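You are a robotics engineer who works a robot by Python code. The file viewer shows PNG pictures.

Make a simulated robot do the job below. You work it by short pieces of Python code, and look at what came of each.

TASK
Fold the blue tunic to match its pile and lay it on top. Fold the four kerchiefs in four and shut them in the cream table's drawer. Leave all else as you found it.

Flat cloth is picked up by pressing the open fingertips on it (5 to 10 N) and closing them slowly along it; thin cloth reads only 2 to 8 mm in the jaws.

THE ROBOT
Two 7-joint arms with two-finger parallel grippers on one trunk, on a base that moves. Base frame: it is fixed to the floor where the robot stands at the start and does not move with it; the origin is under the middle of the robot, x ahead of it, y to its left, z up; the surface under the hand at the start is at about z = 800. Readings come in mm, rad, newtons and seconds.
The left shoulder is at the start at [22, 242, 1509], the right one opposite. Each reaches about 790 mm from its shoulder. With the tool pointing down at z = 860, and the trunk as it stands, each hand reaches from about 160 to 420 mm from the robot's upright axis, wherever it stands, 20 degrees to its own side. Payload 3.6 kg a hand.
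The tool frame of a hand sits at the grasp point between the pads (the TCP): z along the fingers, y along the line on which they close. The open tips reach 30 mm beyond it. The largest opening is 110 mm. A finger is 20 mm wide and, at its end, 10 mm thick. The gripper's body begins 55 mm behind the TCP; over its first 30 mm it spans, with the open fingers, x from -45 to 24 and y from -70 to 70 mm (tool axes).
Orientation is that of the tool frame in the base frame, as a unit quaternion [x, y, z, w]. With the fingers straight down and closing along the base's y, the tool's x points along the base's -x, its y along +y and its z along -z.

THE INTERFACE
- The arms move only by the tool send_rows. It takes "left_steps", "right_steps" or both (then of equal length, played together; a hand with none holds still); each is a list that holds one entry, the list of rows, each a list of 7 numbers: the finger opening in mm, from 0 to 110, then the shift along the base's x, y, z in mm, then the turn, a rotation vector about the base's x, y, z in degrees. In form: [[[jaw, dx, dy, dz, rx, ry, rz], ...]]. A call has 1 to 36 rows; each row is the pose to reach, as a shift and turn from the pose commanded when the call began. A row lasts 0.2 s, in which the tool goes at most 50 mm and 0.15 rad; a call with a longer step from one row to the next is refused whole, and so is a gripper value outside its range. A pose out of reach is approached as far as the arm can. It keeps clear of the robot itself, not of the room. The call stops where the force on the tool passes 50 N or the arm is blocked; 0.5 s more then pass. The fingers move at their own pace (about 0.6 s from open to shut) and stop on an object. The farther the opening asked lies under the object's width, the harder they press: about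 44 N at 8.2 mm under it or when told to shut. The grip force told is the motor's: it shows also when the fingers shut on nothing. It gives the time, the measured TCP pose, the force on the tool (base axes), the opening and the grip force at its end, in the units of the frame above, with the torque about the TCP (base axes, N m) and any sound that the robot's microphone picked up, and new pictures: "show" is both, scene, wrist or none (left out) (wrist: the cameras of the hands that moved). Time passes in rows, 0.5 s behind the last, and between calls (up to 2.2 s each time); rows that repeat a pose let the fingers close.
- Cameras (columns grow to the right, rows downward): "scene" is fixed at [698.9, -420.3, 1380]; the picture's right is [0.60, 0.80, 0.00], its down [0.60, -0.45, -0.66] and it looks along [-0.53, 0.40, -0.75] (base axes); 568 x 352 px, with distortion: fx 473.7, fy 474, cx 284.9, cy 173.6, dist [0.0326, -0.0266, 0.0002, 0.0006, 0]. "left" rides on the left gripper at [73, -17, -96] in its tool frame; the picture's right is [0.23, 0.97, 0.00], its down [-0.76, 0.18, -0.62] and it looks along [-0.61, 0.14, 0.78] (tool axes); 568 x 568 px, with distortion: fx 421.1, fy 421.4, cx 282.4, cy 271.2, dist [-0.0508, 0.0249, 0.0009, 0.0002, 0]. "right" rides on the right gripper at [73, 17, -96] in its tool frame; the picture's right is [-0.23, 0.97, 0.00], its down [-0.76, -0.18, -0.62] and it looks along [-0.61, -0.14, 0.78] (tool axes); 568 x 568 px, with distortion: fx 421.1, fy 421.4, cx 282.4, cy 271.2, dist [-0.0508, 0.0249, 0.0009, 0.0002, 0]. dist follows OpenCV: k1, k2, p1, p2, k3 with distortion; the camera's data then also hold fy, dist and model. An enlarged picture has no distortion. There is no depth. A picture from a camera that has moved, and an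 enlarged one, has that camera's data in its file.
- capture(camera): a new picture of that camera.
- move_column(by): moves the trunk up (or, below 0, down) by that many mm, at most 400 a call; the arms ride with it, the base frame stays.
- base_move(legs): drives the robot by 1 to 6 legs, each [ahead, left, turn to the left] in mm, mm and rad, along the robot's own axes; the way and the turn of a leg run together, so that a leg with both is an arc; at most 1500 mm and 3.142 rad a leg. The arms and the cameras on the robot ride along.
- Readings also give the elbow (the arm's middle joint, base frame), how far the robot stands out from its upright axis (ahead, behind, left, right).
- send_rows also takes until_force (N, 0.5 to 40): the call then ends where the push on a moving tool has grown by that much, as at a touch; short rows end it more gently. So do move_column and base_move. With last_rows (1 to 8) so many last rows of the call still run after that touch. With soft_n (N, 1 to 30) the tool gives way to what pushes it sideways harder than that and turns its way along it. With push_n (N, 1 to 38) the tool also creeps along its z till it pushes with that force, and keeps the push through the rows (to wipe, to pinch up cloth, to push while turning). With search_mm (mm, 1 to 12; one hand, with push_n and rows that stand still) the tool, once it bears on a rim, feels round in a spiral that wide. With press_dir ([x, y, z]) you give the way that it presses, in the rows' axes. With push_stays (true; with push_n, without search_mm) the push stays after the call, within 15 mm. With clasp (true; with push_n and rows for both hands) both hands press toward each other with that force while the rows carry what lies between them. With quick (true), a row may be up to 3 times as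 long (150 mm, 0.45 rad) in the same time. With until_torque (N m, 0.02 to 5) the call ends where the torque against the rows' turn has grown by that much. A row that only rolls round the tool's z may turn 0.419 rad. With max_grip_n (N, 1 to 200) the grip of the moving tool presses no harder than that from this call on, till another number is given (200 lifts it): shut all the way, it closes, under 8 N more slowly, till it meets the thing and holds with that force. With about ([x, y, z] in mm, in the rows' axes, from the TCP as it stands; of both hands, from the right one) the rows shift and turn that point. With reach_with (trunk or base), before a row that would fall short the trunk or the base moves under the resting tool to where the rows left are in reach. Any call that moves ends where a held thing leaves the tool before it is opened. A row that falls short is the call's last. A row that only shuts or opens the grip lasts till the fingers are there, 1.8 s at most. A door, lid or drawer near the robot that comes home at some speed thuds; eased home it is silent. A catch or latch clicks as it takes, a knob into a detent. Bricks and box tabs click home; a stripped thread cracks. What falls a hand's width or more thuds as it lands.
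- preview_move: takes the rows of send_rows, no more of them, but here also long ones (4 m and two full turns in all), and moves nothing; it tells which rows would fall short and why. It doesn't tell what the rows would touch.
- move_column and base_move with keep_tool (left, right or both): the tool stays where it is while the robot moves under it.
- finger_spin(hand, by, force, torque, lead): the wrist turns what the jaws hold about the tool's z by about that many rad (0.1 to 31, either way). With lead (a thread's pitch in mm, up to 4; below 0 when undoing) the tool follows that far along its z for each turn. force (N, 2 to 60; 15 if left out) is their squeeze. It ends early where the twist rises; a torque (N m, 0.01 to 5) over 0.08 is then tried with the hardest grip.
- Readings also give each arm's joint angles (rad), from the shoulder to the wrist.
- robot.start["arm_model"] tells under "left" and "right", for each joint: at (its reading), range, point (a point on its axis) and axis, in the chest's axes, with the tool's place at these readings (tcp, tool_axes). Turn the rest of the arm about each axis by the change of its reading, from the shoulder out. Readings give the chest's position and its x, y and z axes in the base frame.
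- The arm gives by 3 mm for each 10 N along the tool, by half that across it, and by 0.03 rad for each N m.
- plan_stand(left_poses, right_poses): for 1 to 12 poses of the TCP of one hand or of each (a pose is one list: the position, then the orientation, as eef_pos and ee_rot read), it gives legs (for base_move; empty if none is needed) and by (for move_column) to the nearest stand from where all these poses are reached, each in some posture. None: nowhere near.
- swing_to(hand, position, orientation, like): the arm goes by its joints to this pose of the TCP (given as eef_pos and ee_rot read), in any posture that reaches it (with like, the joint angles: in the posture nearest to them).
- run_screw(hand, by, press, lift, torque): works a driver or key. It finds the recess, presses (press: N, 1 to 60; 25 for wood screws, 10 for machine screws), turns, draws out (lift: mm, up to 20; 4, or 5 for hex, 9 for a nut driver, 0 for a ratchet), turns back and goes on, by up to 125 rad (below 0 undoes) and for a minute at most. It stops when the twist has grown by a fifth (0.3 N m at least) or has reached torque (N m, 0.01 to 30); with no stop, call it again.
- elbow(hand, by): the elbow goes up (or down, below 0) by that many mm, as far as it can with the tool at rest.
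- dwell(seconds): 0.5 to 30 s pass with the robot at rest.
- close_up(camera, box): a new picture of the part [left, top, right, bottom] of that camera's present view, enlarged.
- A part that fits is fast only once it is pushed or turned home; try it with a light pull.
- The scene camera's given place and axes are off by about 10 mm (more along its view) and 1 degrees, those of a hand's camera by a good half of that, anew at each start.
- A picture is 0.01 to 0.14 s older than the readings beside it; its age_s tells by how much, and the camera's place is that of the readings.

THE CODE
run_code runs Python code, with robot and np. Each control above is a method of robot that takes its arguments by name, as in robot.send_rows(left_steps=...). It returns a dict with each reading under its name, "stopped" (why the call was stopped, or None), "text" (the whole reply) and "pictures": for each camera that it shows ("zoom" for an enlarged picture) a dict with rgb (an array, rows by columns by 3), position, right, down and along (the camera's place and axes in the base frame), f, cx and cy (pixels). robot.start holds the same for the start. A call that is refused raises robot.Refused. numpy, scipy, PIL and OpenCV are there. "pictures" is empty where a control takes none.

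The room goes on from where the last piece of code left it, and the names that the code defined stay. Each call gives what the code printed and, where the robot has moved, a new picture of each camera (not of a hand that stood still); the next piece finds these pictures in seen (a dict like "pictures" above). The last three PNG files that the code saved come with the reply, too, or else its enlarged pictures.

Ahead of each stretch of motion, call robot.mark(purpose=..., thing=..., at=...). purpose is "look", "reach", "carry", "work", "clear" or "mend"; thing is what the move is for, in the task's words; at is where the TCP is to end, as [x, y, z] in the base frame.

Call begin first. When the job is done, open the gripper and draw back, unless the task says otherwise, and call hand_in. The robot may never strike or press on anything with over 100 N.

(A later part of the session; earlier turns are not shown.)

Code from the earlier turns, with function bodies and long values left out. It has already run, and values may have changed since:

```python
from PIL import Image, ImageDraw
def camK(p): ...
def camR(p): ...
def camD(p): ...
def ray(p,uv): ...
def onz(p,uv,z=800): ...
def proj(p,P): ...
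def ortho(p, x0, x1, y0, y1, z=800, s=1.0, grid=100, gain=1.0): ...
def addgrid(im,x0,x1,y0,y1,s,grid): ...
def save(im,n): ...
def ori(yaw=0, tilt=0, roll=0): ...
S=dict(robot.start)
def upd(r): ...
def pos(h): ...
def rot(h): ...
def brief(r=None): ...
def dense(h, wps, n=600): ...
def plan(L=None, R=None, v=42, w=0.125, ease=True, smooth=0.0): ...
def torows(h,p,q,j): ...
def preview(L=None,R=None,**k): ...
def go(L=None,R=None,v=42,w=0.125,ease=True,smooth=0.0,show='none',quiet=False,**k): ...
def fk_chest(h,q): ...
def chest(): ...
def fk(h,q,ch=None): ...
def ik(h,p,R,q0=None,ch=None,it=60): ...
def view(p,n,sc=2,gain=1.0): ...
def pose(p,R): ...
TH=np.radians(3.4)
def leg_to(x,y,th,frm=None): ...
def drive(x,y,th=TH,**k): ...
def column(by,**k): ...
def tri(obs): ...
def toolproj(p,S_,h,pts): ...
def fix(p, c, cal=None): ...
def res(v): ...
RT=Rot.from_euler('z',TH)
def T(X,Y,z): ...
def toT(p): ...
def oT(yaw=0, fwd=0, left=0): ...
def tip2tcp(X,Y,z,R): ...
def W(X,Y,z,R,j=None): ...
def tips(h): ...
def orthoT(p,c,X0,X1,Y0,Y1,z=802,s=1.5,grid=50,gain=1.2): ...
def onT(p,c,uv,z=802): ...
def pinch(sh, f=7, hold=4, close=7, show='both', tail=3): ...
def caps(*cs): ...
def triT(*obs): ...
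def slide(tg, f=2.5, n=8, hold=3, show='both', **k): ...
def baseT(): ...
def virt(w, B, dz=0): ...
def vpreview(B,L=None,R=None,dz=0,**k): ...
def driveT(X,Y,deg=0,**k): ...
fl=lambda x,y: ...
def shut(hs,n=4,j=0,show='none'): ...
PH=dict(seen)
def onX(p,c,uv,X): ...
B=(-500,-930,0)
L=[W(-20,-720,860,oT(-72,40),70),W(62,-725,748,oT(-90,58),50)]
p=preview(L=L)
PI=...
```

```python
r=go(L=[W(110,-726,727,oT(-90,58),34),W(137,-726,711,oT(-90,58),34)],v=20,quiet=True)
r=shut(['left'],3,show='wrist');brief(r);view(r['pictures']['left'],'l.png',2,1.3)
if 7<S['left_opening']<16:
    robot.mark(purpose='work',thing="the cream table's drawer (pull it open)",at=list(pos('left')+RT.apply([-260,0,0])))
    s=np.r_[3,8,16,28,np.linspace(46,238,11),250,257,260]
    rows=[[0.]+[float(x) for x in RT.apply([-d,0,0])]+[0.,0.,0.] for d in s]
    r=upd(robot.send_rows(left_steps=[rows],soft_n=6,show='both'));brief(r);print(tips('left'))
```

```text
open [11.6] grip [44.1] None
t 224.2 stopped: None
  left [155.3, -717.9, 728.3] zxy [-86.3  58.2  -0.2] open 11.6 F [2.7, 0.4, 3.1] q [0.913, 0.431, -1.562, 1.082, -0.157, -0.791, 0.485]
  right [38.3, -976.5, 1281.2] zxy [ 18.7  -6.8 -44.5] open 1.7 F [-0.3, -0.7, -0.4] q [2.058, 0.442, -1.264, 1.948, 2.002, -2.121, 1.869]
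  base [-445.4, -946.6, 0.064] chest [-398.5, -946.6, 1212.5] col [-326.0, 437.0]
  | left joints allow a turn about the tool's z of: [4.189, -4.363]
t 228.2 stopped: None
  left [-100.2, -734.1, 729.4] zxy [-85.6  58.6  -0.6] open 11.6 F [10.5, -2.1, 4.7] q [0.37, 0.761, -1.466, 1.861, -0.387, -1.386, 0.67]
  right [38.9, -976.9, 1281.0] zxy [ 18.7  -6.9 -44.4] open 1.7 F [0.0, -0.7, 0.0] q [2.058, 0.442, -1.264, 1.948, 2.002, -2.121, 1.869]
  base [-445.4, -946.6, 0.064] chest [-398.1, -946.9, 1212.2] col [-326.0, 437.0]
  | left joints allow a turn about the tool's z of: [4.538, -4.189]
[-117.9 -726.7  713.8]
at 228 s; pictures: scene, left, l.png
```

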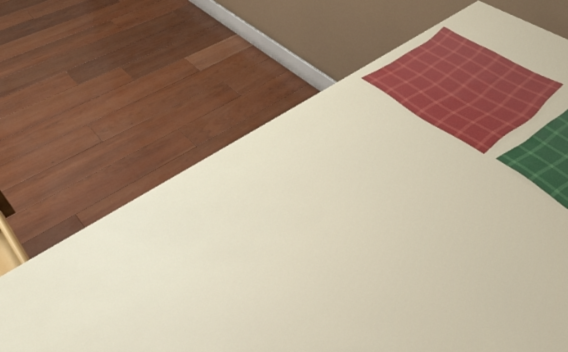

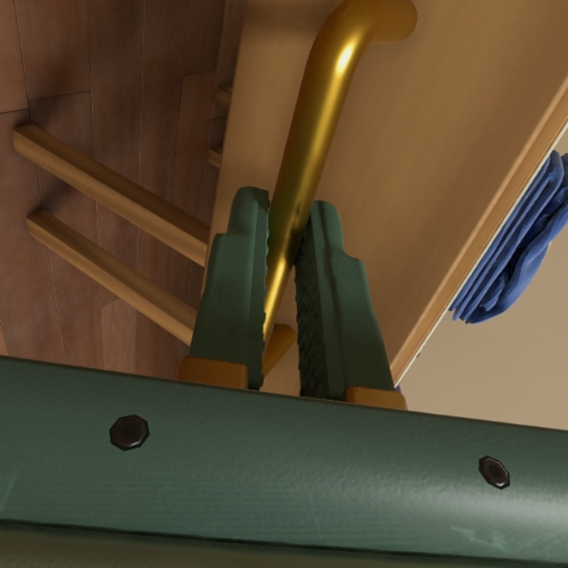

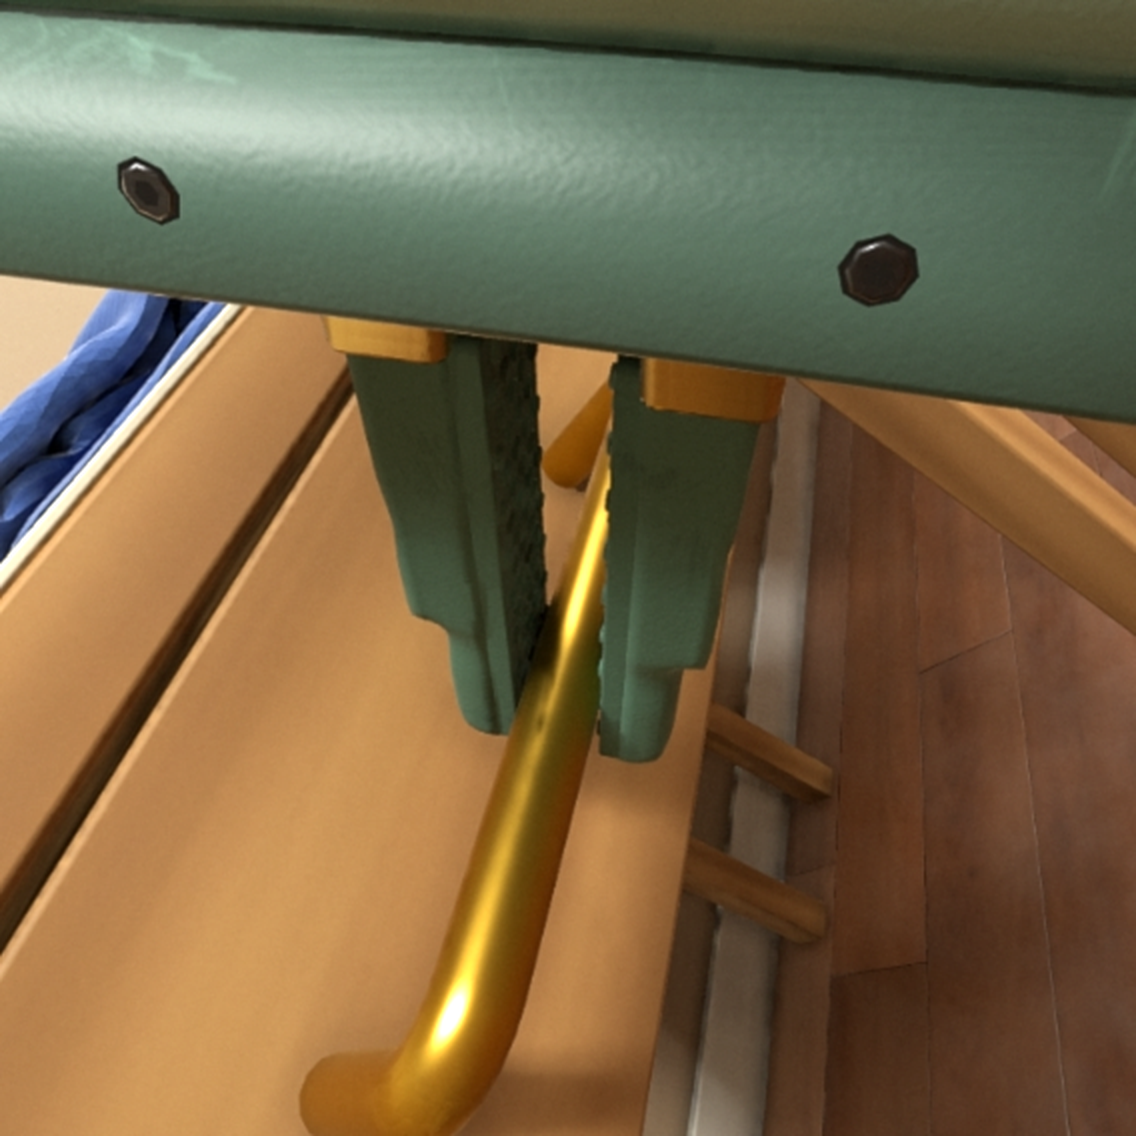

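```python
robot.mark(purpose='clear',thing="the cream table's drawer",at=list(T(-110,-660,1030)))
a=tips('left')
r=shut(['left'],2,j=36)
L=[W(a[0]-34,a[1],a[2]+22,oT(-90,58),40),W(-165,-700,850,oT(-65,35),80),W(-130,-670,1000,oT(-20,3),110)]
p=preview(L=L)
if 'every row' in p['text']:
    r=go(L=L,v=38,smooth=.8,show='both');PJ=r['pictures'];view(PJ['left'],'l.png',2,1.3)
    save(orthoT(PJ['left'],'left',-200,300,-1000,-440,z=690,s=2,grid=50,gain=1.2),'ol.png')
```

```text
open [35.7] grip [0.0] None
15 rows: left hand would fall short: row 6, 7, 8, 9, 10, 11, 12, 13, 14, 15 (row 6: joint 4 at its end (1 is at the shoulder); short by 3.0 mm and 0.017 rad; another posture of the arm reaches the last pose; with reach_with the robot looks for a place from which the rows are in reach)
at 230 s; pictures: scene, left
```

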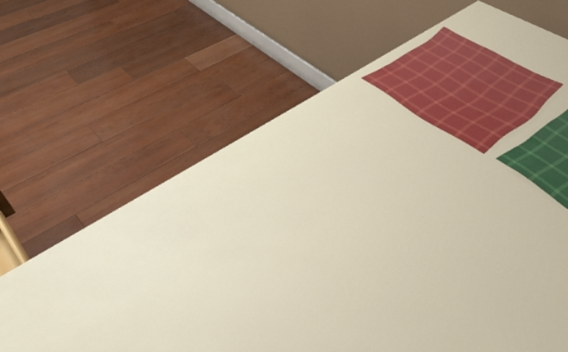

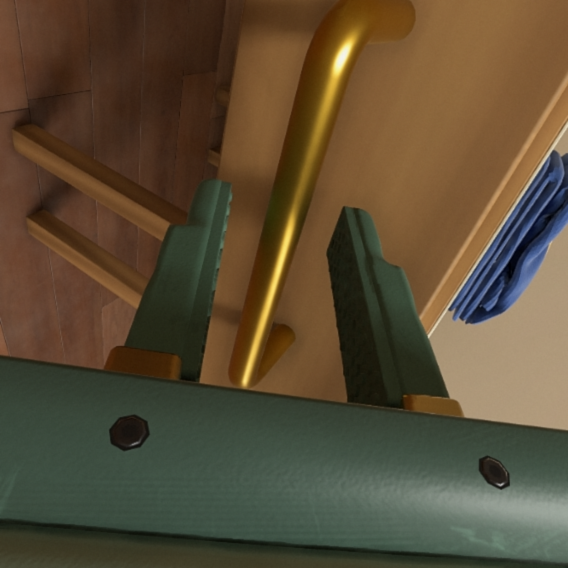

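```python
for L in([W(a[0]-32,a[1],a[2]+20,oT(-90,55),40),W(-152,-712,790,oT(-75,25),60),W(-110,-690,880,oT(-45,8),90),W(-80,-680,1000,oT(-15,0),110)],
         [W(a[0]-32,a[1],a[2]+20,oT(-90,55),40),W(-150,-712,785,oT(-80,20),60),W(-90,-690,860,oT(-45,3),90),W(-40,-680,1000,oT(-15,-5),110)]):
  p=preview(L=L)
  if 'every row' in p['text']:
    r=go(L=L,v=38,smooth=.6,show='both');PJ=r['pictures'];view(PJ['left'],'l.png',2,1.3)
    save(orthoT(PJ['left'],'left',-200,300,-1000,-440,z=690,s=2,grid=50,gain=1.2),'ol.png');break
```

```text
16 rows: every row is in reach
t 234.2 stopped: None
  left [-45.2, -684.5, 1026.9] zxy [-12.1  -0.6  -0.1] open 107.9 F [0.3, 0.1, 0.0] q [1.344, 0.941, -1.121, 2.103, 2.295, -2.265, 1.648]
  right [38.3, -976.3, 1281.2] zxy [ 18.6  -6.9 -44.5] open 1.7 F [-0.2, -1.1, -0.1] q [2.058, 0.442, -1.264, 1.948, 2.002, -2.121, 1.869]
  base [-445.4, -946.6, 0.064] chest [-398.5, -946.4, 1212.4] col [-326.0, 437.0]
  | left joints allow a turn about the tool's z of: [5.061, -1.571]
at 234 s; pictures: scene, left, l.png, ol.png
```

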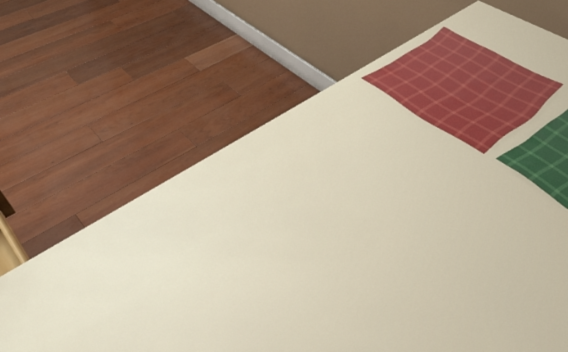

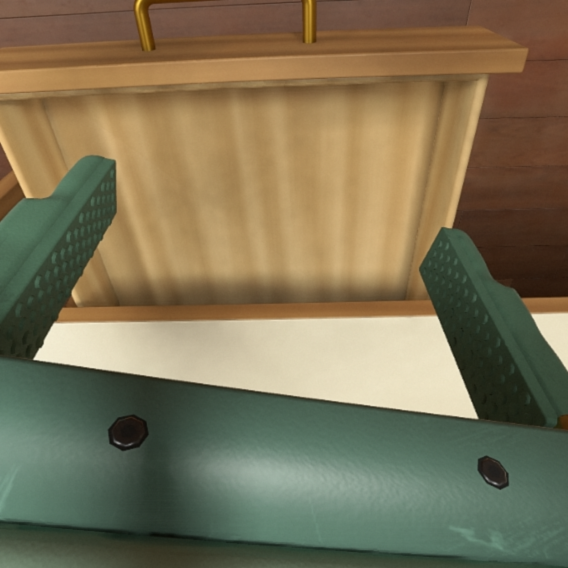

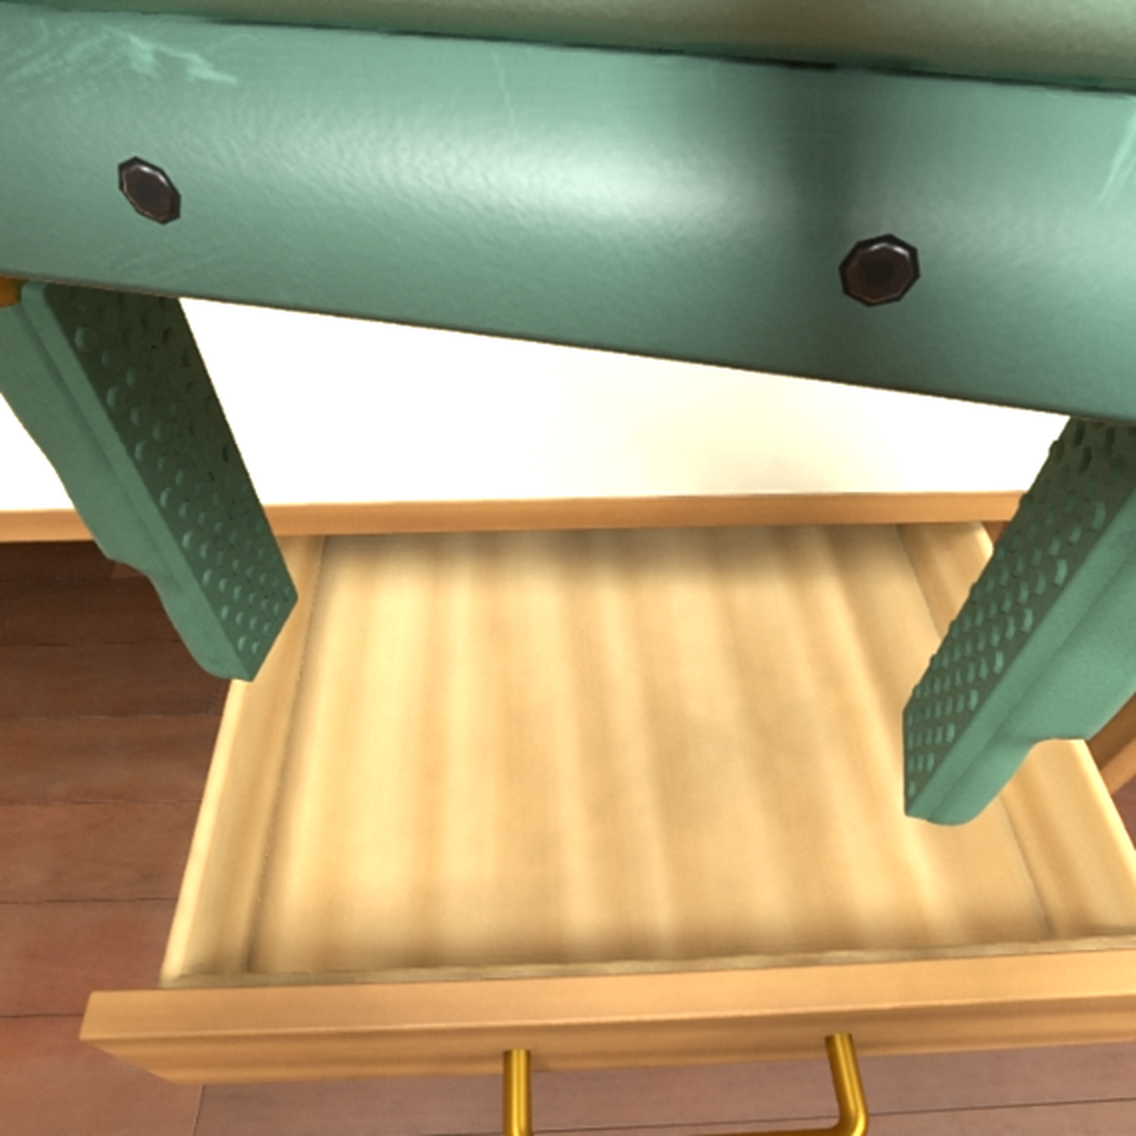

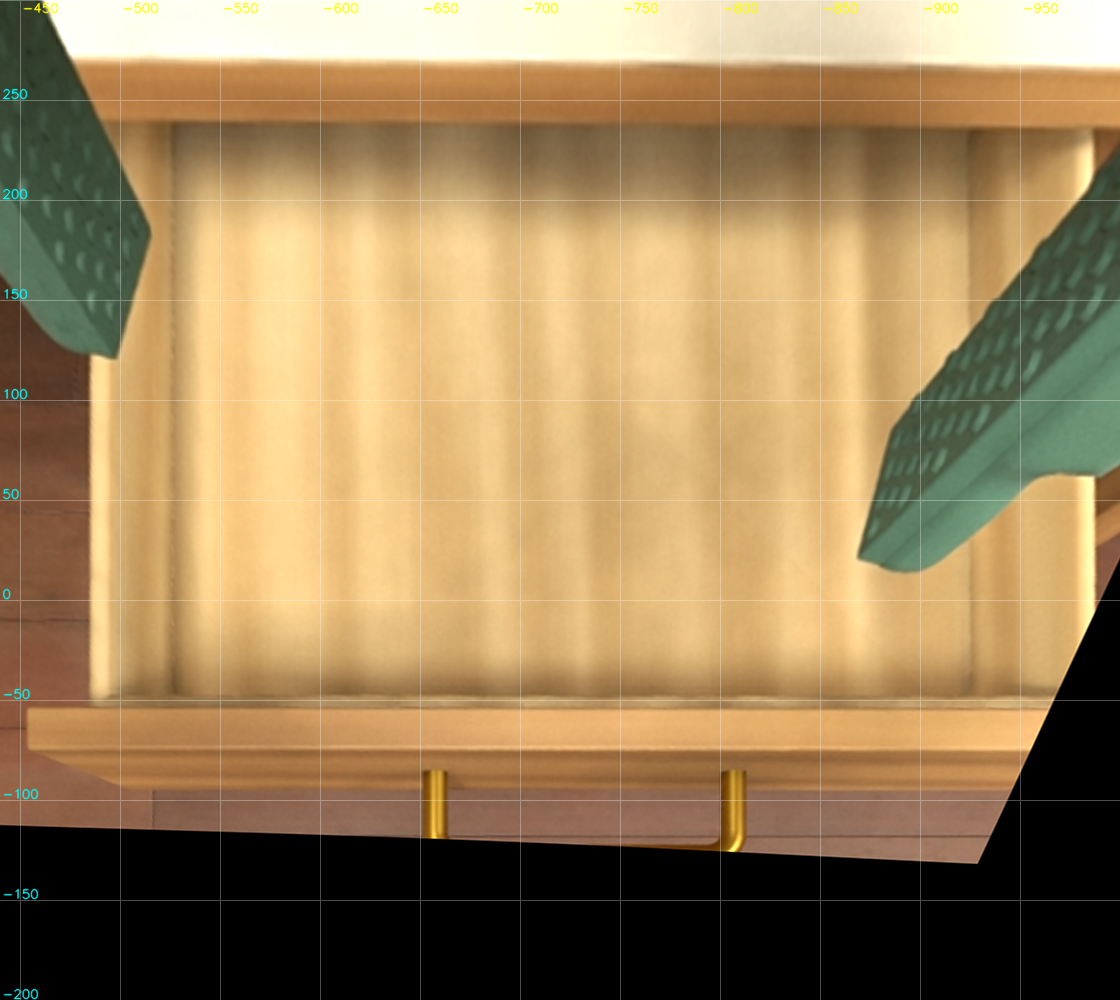

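```python
def driveL(pts,**k):
    legs=[];cur=list(S['robot x, y, heading'])
    for X,Y,dg in pts:
        p=T(X,Y,0);t=TH+np.radians(dg);legs.append(leg_to(p[0],p[1],t,cur));cur=[p[0],p[1],t]
    r=upd(robot.base_move(legs=legs,**k));brief(r);print('  baseT',baseT());return r
robot.mark(purpose='carry',thing='the white kerchief (to the free table top)',at=list(T(440,-200,1280)))
r=driveL([(-440,-330,0),(-60,-130,0)])
print(tips('left'),tips('right'))
view(r['pictures']['scene'],'s.png',2,1.2)
```

```text
t 242.9 stopped: None
  left [353.1, 124.8, 1027.2] zxy [-11.9  -0.6  -0.2] open 107.9 F [0.2, 0.1, 0.0] q [1.344, 0.942, -1.119, 2.101, 2.295, -2.265, 1.646]
  right [437.1, -167.5, 1281.5] zxy [ 18.9  -6.9 -44.5] open 1.7 F [-0.3, -0.8, -0.7] q [2.058, 0.442, -1.264, 1.948, 2.002, -2.121, 1.869]
  base [-44.6, -142.9, 0.063] chest [0.1, -138.4, 1212.6] col [-326.0, 437.0]
  baseT [ -53.   -140.      0.21]
[359.9 103.3 997.2] [ 447.3 -190.  1260.3]
at 243 s; pictures: scene, right, left, s.png
```

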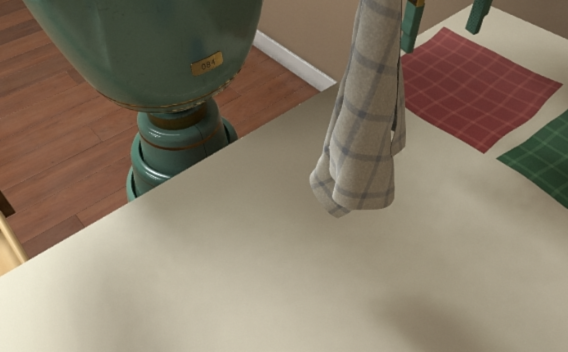

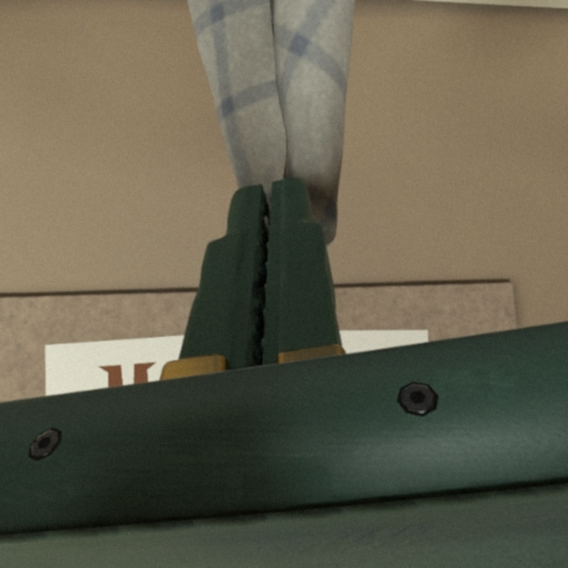

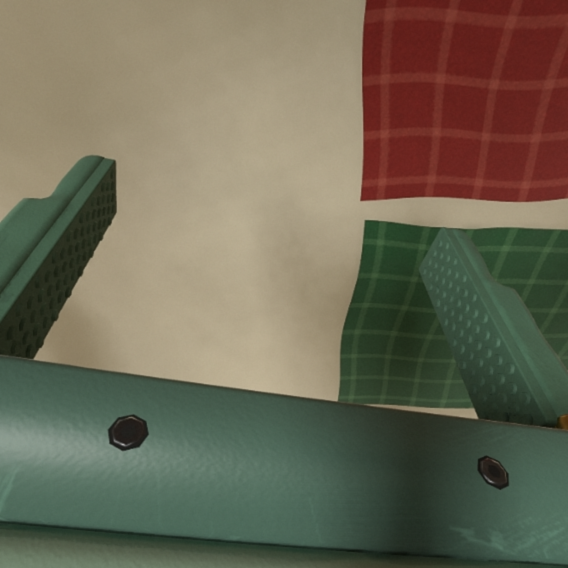

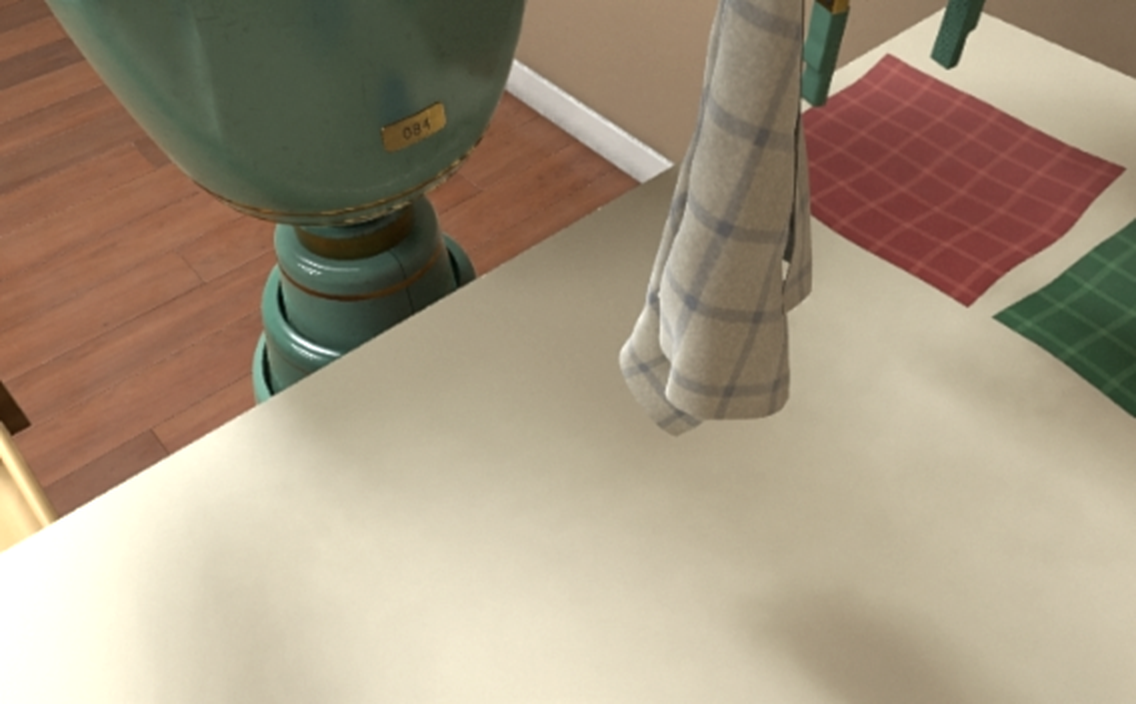

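```python
robot.mark(purpose='reach',thing='the white kerchief (a second corner)',at=list(T(440,-150,1000)))
L=[W(420,-30,1000,oT(-85,0,-58),100)]
p=preview(L=L)
if 'every row' in p['text']:
    r=go(L=L,v=38,show='both');C=caps('left','scene');view(C['left'],'l.png',2,1.3)
    ZS=robot.close_up(camera='scene',box=[270,40,450,230])['pictures']['zoom'];view(ZS,'z1.png',2,1.5)
```

```text
14 rows: every row is in reach
t 246.2 stopped: None
  left [419.7, 20.1, 1015.7] zxy [-84.1  -4.3 -58. ] open 101.8 F [0.3, -0.1, 0.1] q [0.7, 0.567, -0.386, 1.778, 2.185, -1.77, -0.264]
  right [437.5, -167.4, 1281.4] zxy [ 18.8  -7.  -44.5] open 1.7 F [-0.2, -0.9, -0.7] q [2.058, 0.442, -1.264, 1.946, 2.002, -2.121, 1.869]
  base [-44.6, -142.9, 0.063] chest [0.4, -138.3, 1212.3] col [-326.0, 437.0]
  | left joints allow a turn about the tool's z of: [3.316, -4.014]
at 246 s; pictures: scene, left, l.png, z1.png
```

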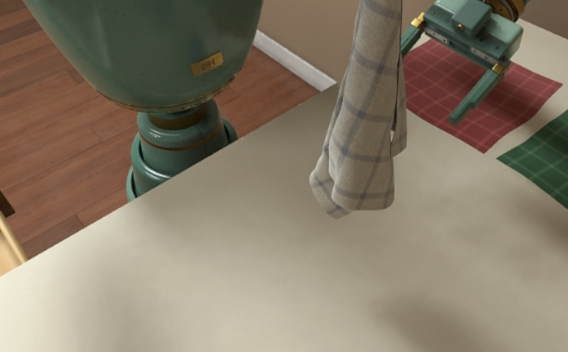

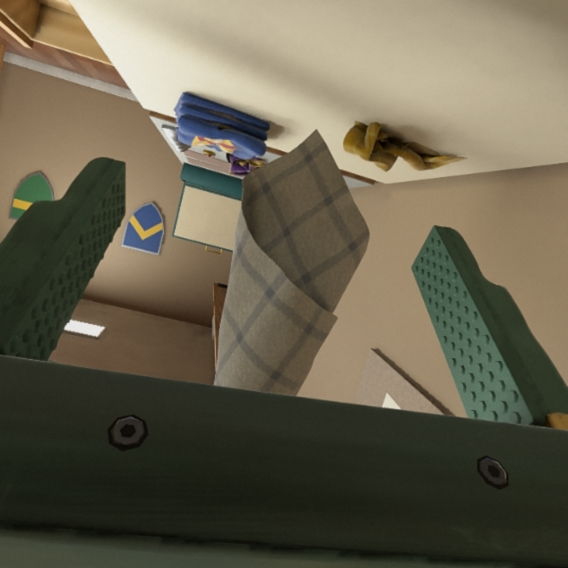

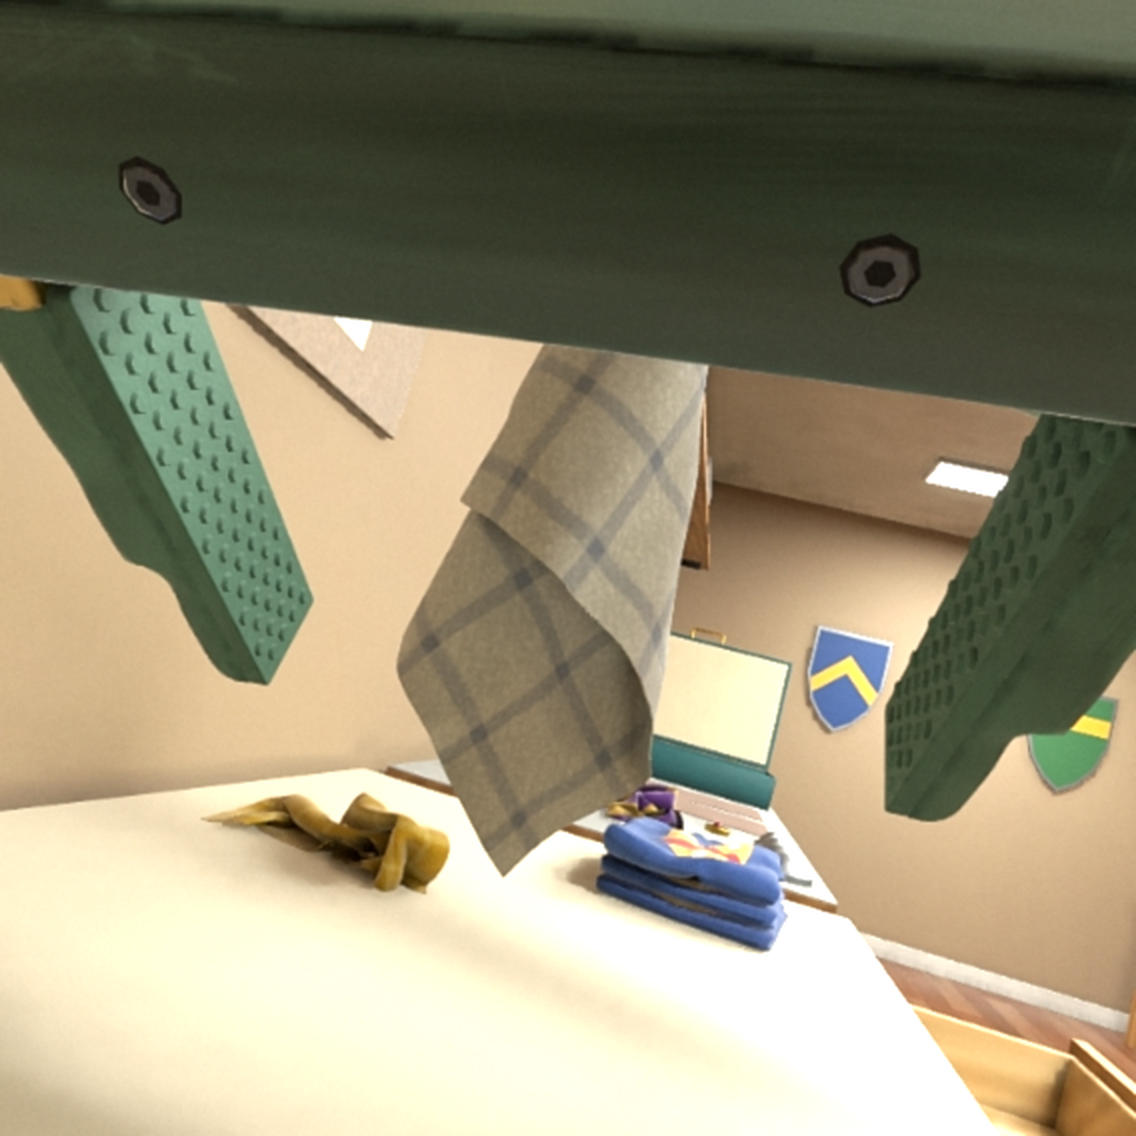

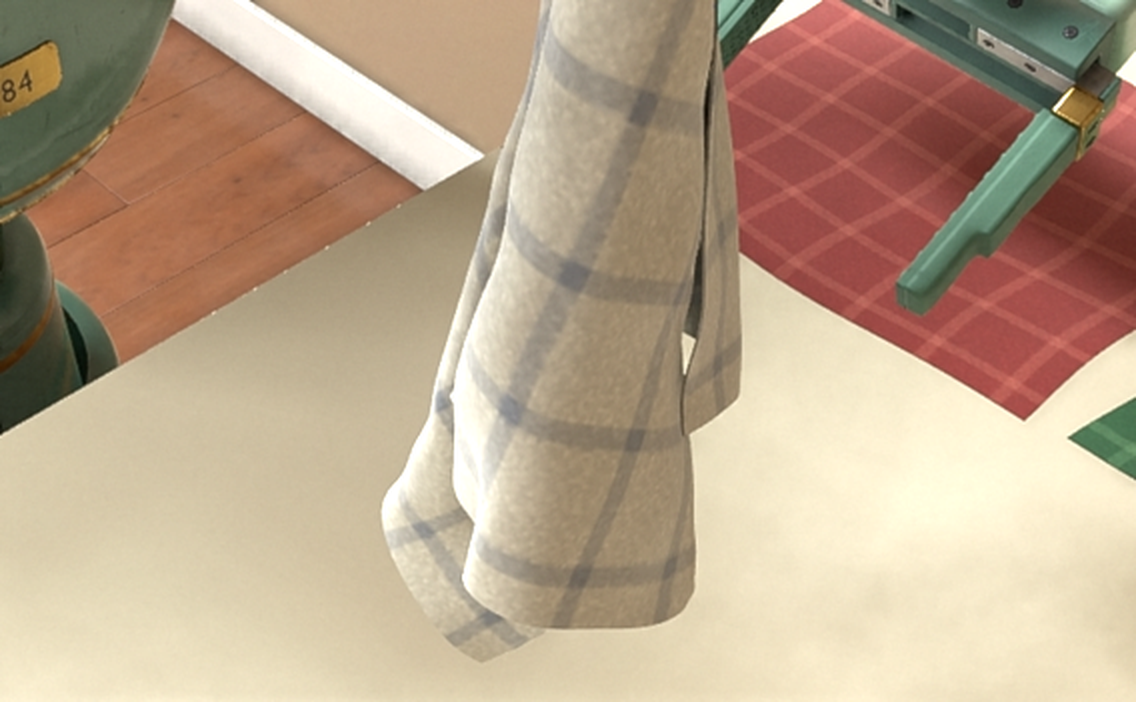

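```python
ZL=robot.close_up(camera='left',box=[250,230,400,380])['pictures']['zoom'];view(ZL,'z2.png',2,1.8)
ZS2=robot.close_up(camera='scene',box=[365,100,425,170])['pictures']['zoom'];view(ZS2,'z1.png',2,1.7)
print('corner',triT((C['left'],'left',fl(463,499)),(ZS,'scene',(685/2,433/2))))
print('bottom',triT((C['left'],'left',fl(504,876)),(ZS,'scene',(482/2,661/2))))
print(triT((C['left'],'left',fl(430,642)),(ZS,'scene',(672/2,570/2))))
```

```text
corner (array([ 502.4, -176.7, 1054. ]), [0.6, 0.8])
bottom (array([ 456.9, -195.9,  924.9]), [2.1, 2.3])
(array([ 503.5, -175.9, 1000.1]), [4.9, 6.2])
at 246 s; pictures: z2.png, z1.png
```

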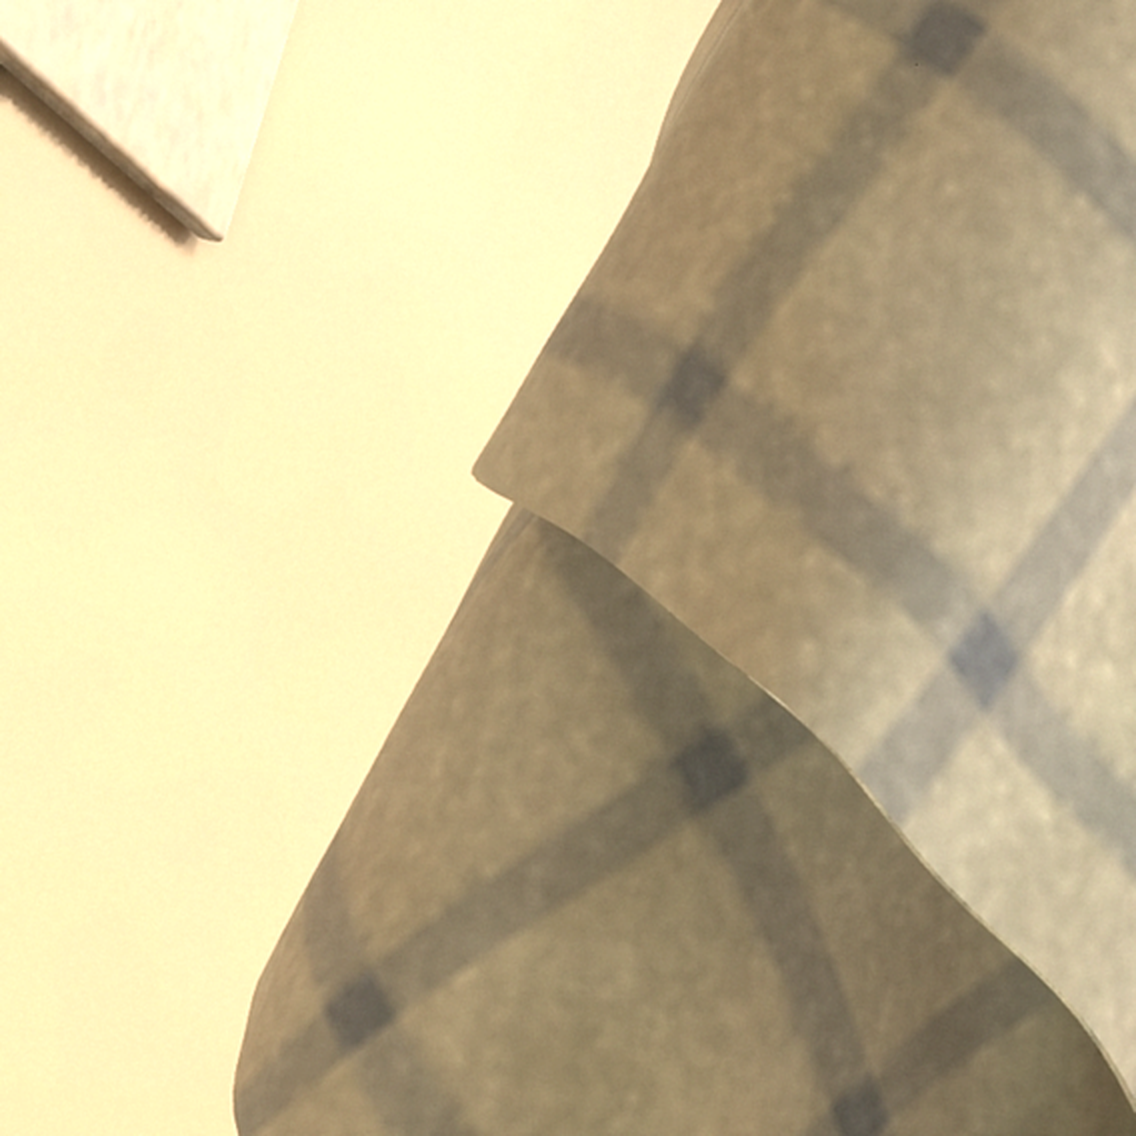

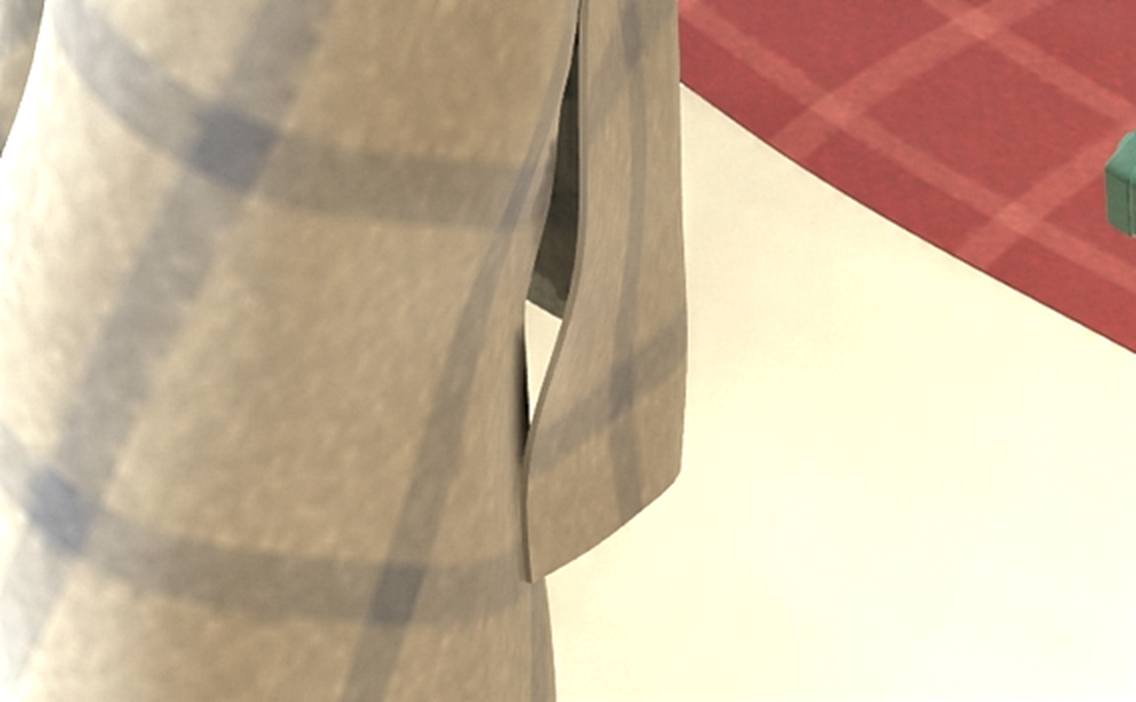

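```python
for n,a,b in[('corner',(473,472),(531,582)),('cross1',(695,385),(622,388)),('cross up',(945,40),(630,35)),('lower edge@stripe',(603,552),(632,510)),('free edge@stripe',(563,325),(527,462))]:
    print(n,triT((ZL,'left',fl(*a)),(ZS2,'scene',(b[0]/2,b[1]/2))))
print(ZS2['rgb'].shape)
R0=RT.inv()*rot('right');print(R0.as_matrix().round(2))
```

```text
corner (array([ 503.4, -177.4, 1053.8]), [5.0, 5.1])
cross1 (array([ 485.7, -154.9, 1059.9]), [42.1, 37.7])
cross up (array([ 467.1, -136.9, 1086.7]), [50.0, 41.7])
lower edge@stripe (array([ 489.3, -153.7, 1043.6]), [41.5, 36.2])
free edge@stripe (array([ 500.4, -179.7, 1070.3]), [0.2, 0.2])
(351, 568, 3)
[[-0.67 -0.26  0.7 ]
 [-0.27  0.96  0.1 ]
 [-0.7  -0.12 -0.71]]
at 246 s; pictures: none, as the robot has not moved
```

```python
import inspect
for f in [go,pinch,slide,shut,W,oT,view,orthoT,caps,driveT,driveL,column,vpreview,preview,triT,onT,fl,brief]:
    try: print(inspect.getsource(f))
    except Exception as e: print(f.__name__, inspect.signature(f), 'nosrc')
brief()
P=caps('scene','left','right')
print(type(P))
```

```text
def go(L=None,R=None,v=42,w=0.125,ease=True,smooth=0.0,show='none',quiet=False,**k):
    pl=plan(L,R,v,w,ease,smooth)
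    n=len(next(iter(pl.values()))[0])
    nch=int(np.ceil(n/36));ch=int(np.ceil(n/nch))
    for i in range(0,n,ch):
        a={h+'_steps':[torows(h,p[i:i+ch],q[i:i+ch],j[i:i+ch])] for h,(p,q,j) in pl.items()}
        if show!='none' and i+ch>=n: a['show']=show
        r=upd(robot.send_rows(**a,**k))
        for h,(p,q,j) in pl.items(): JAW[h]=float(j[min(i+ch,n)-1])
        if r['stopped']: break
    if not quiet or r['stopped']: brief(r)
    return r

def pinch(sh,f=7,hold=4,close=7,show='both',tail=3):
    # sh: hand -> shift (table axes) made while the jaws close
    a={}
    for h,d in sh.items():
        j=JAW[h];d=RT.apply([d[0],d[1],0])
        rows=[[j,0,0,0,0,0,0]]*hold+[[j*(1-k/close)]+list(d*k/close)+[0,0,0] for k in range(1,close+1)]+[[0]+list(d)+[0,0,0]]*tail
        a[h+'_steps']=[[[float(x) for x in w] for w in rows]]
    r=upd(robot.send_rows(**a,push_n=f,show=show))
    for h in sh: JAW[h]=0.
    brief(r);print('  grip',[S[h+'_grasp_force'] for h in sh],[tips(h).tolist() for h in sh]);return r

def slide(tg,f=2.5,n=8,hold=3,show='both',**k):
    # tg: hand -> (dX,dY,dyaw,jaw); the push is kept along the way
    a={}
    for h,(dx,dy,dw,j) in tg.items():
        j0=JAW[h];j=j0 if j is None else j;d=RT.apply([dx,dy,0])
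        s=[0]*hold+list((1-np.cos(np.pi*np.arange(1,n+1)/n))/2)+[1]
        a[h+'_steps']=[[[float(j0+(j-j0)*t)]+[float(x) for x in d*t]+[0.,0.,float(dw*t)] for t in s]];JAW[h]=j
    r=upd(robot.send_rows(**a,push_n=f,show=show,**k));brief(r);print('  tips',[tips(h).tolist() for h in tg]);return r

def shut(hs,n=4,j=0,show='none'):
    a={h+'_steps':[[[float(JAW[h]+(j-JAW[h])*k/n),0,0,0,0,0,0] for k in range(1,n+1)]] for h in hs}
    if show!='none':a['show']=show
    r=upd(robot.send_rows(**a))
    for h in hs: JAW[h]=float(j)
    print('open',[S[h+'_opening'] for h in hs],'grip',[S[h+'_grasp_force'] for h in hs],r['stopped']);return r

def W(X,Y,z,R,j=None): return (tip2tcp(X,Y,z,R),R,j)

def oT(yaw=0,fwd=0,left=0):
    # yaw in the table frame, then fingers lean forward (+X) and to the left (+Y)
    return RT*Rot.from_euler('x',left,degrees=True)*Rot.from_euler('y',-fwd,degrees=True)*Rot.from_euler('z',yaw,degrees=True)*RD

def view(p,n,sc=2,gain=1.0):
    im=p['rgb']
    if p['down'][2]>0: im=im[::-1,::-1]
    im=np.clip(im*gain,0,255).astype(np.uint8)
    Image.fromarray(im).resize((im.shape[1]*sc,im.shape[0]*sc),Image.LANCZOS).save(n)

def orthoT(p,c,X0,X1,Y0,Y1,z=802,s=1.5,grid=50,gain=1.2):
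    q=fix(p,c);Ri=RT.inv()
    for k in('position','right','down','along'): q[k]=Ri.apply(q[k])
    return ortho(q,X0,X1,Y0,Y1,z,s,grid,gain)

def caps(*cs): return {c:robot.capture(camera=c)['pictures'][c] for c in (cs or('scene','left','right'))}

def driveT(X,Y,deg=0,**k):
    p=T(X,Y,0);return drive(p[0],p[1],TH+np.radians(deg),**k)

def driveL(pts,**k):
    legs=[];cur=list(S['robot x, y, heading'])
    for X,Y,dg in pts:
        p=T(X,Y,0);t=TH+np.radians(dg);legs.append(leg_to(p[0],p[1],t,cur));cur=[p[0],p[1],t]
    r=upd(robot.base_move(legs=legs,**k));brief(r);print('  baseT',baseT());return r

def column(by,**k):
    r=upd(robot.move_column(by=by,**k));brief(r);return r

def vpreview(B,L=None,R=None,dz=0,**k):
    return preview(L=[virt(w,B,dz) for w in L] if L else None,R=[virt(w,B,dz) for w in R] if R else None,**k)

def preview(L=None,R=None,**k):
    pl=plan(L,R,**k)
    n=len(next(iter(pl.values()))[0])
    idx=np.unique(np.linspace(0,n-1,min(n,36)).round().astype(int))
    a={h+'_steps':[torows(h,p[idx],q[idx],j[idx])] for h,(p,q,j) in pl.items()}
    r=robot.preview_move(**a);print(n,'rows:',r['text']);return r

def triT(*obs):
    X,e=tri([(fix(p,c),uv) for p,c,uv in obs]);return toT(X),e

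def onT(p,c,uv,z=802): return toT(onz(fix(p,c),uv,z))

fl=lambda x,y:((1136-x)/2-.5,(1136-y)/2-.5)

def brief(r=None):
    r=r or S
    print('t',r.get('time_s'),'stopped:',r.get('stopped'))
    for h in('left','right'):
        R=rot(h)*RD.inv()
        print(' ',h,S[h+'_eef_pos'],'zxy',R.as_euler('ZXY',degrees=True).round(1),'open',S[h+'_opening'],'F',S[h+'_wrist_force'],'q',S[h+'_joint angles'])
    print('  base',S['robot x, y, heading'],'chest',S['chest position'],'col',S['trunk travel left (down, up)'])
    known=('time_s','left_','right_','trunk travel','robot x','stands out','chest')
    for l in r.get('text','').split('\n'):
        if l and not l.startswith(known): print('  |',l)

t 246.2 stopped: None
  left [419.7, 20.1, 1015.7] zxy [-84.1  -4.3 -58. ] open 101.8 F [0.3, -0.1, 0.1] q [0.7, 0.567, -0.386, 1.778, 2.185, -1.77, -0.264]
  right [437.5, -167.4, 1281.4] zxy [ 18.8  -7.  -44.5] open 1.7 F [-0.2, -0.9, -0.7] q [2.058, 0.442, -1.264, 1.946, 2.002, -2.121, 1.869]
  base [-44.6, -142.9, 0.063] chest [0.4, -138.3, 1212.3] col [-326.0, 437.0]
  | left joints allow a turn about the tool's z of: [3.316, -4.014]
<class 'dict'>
at 246 s; pictures: none, as the robot has not moved
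```

```python
view(P['left'],'l.png');view(P['right'],'r.png')
Image.fromarray(P['scene']['rgb']).resize((1136,704),Image.LANCZOS).save('s.png')
```

```text
at 246 s; pictures: l.png, r.png, s.png
```

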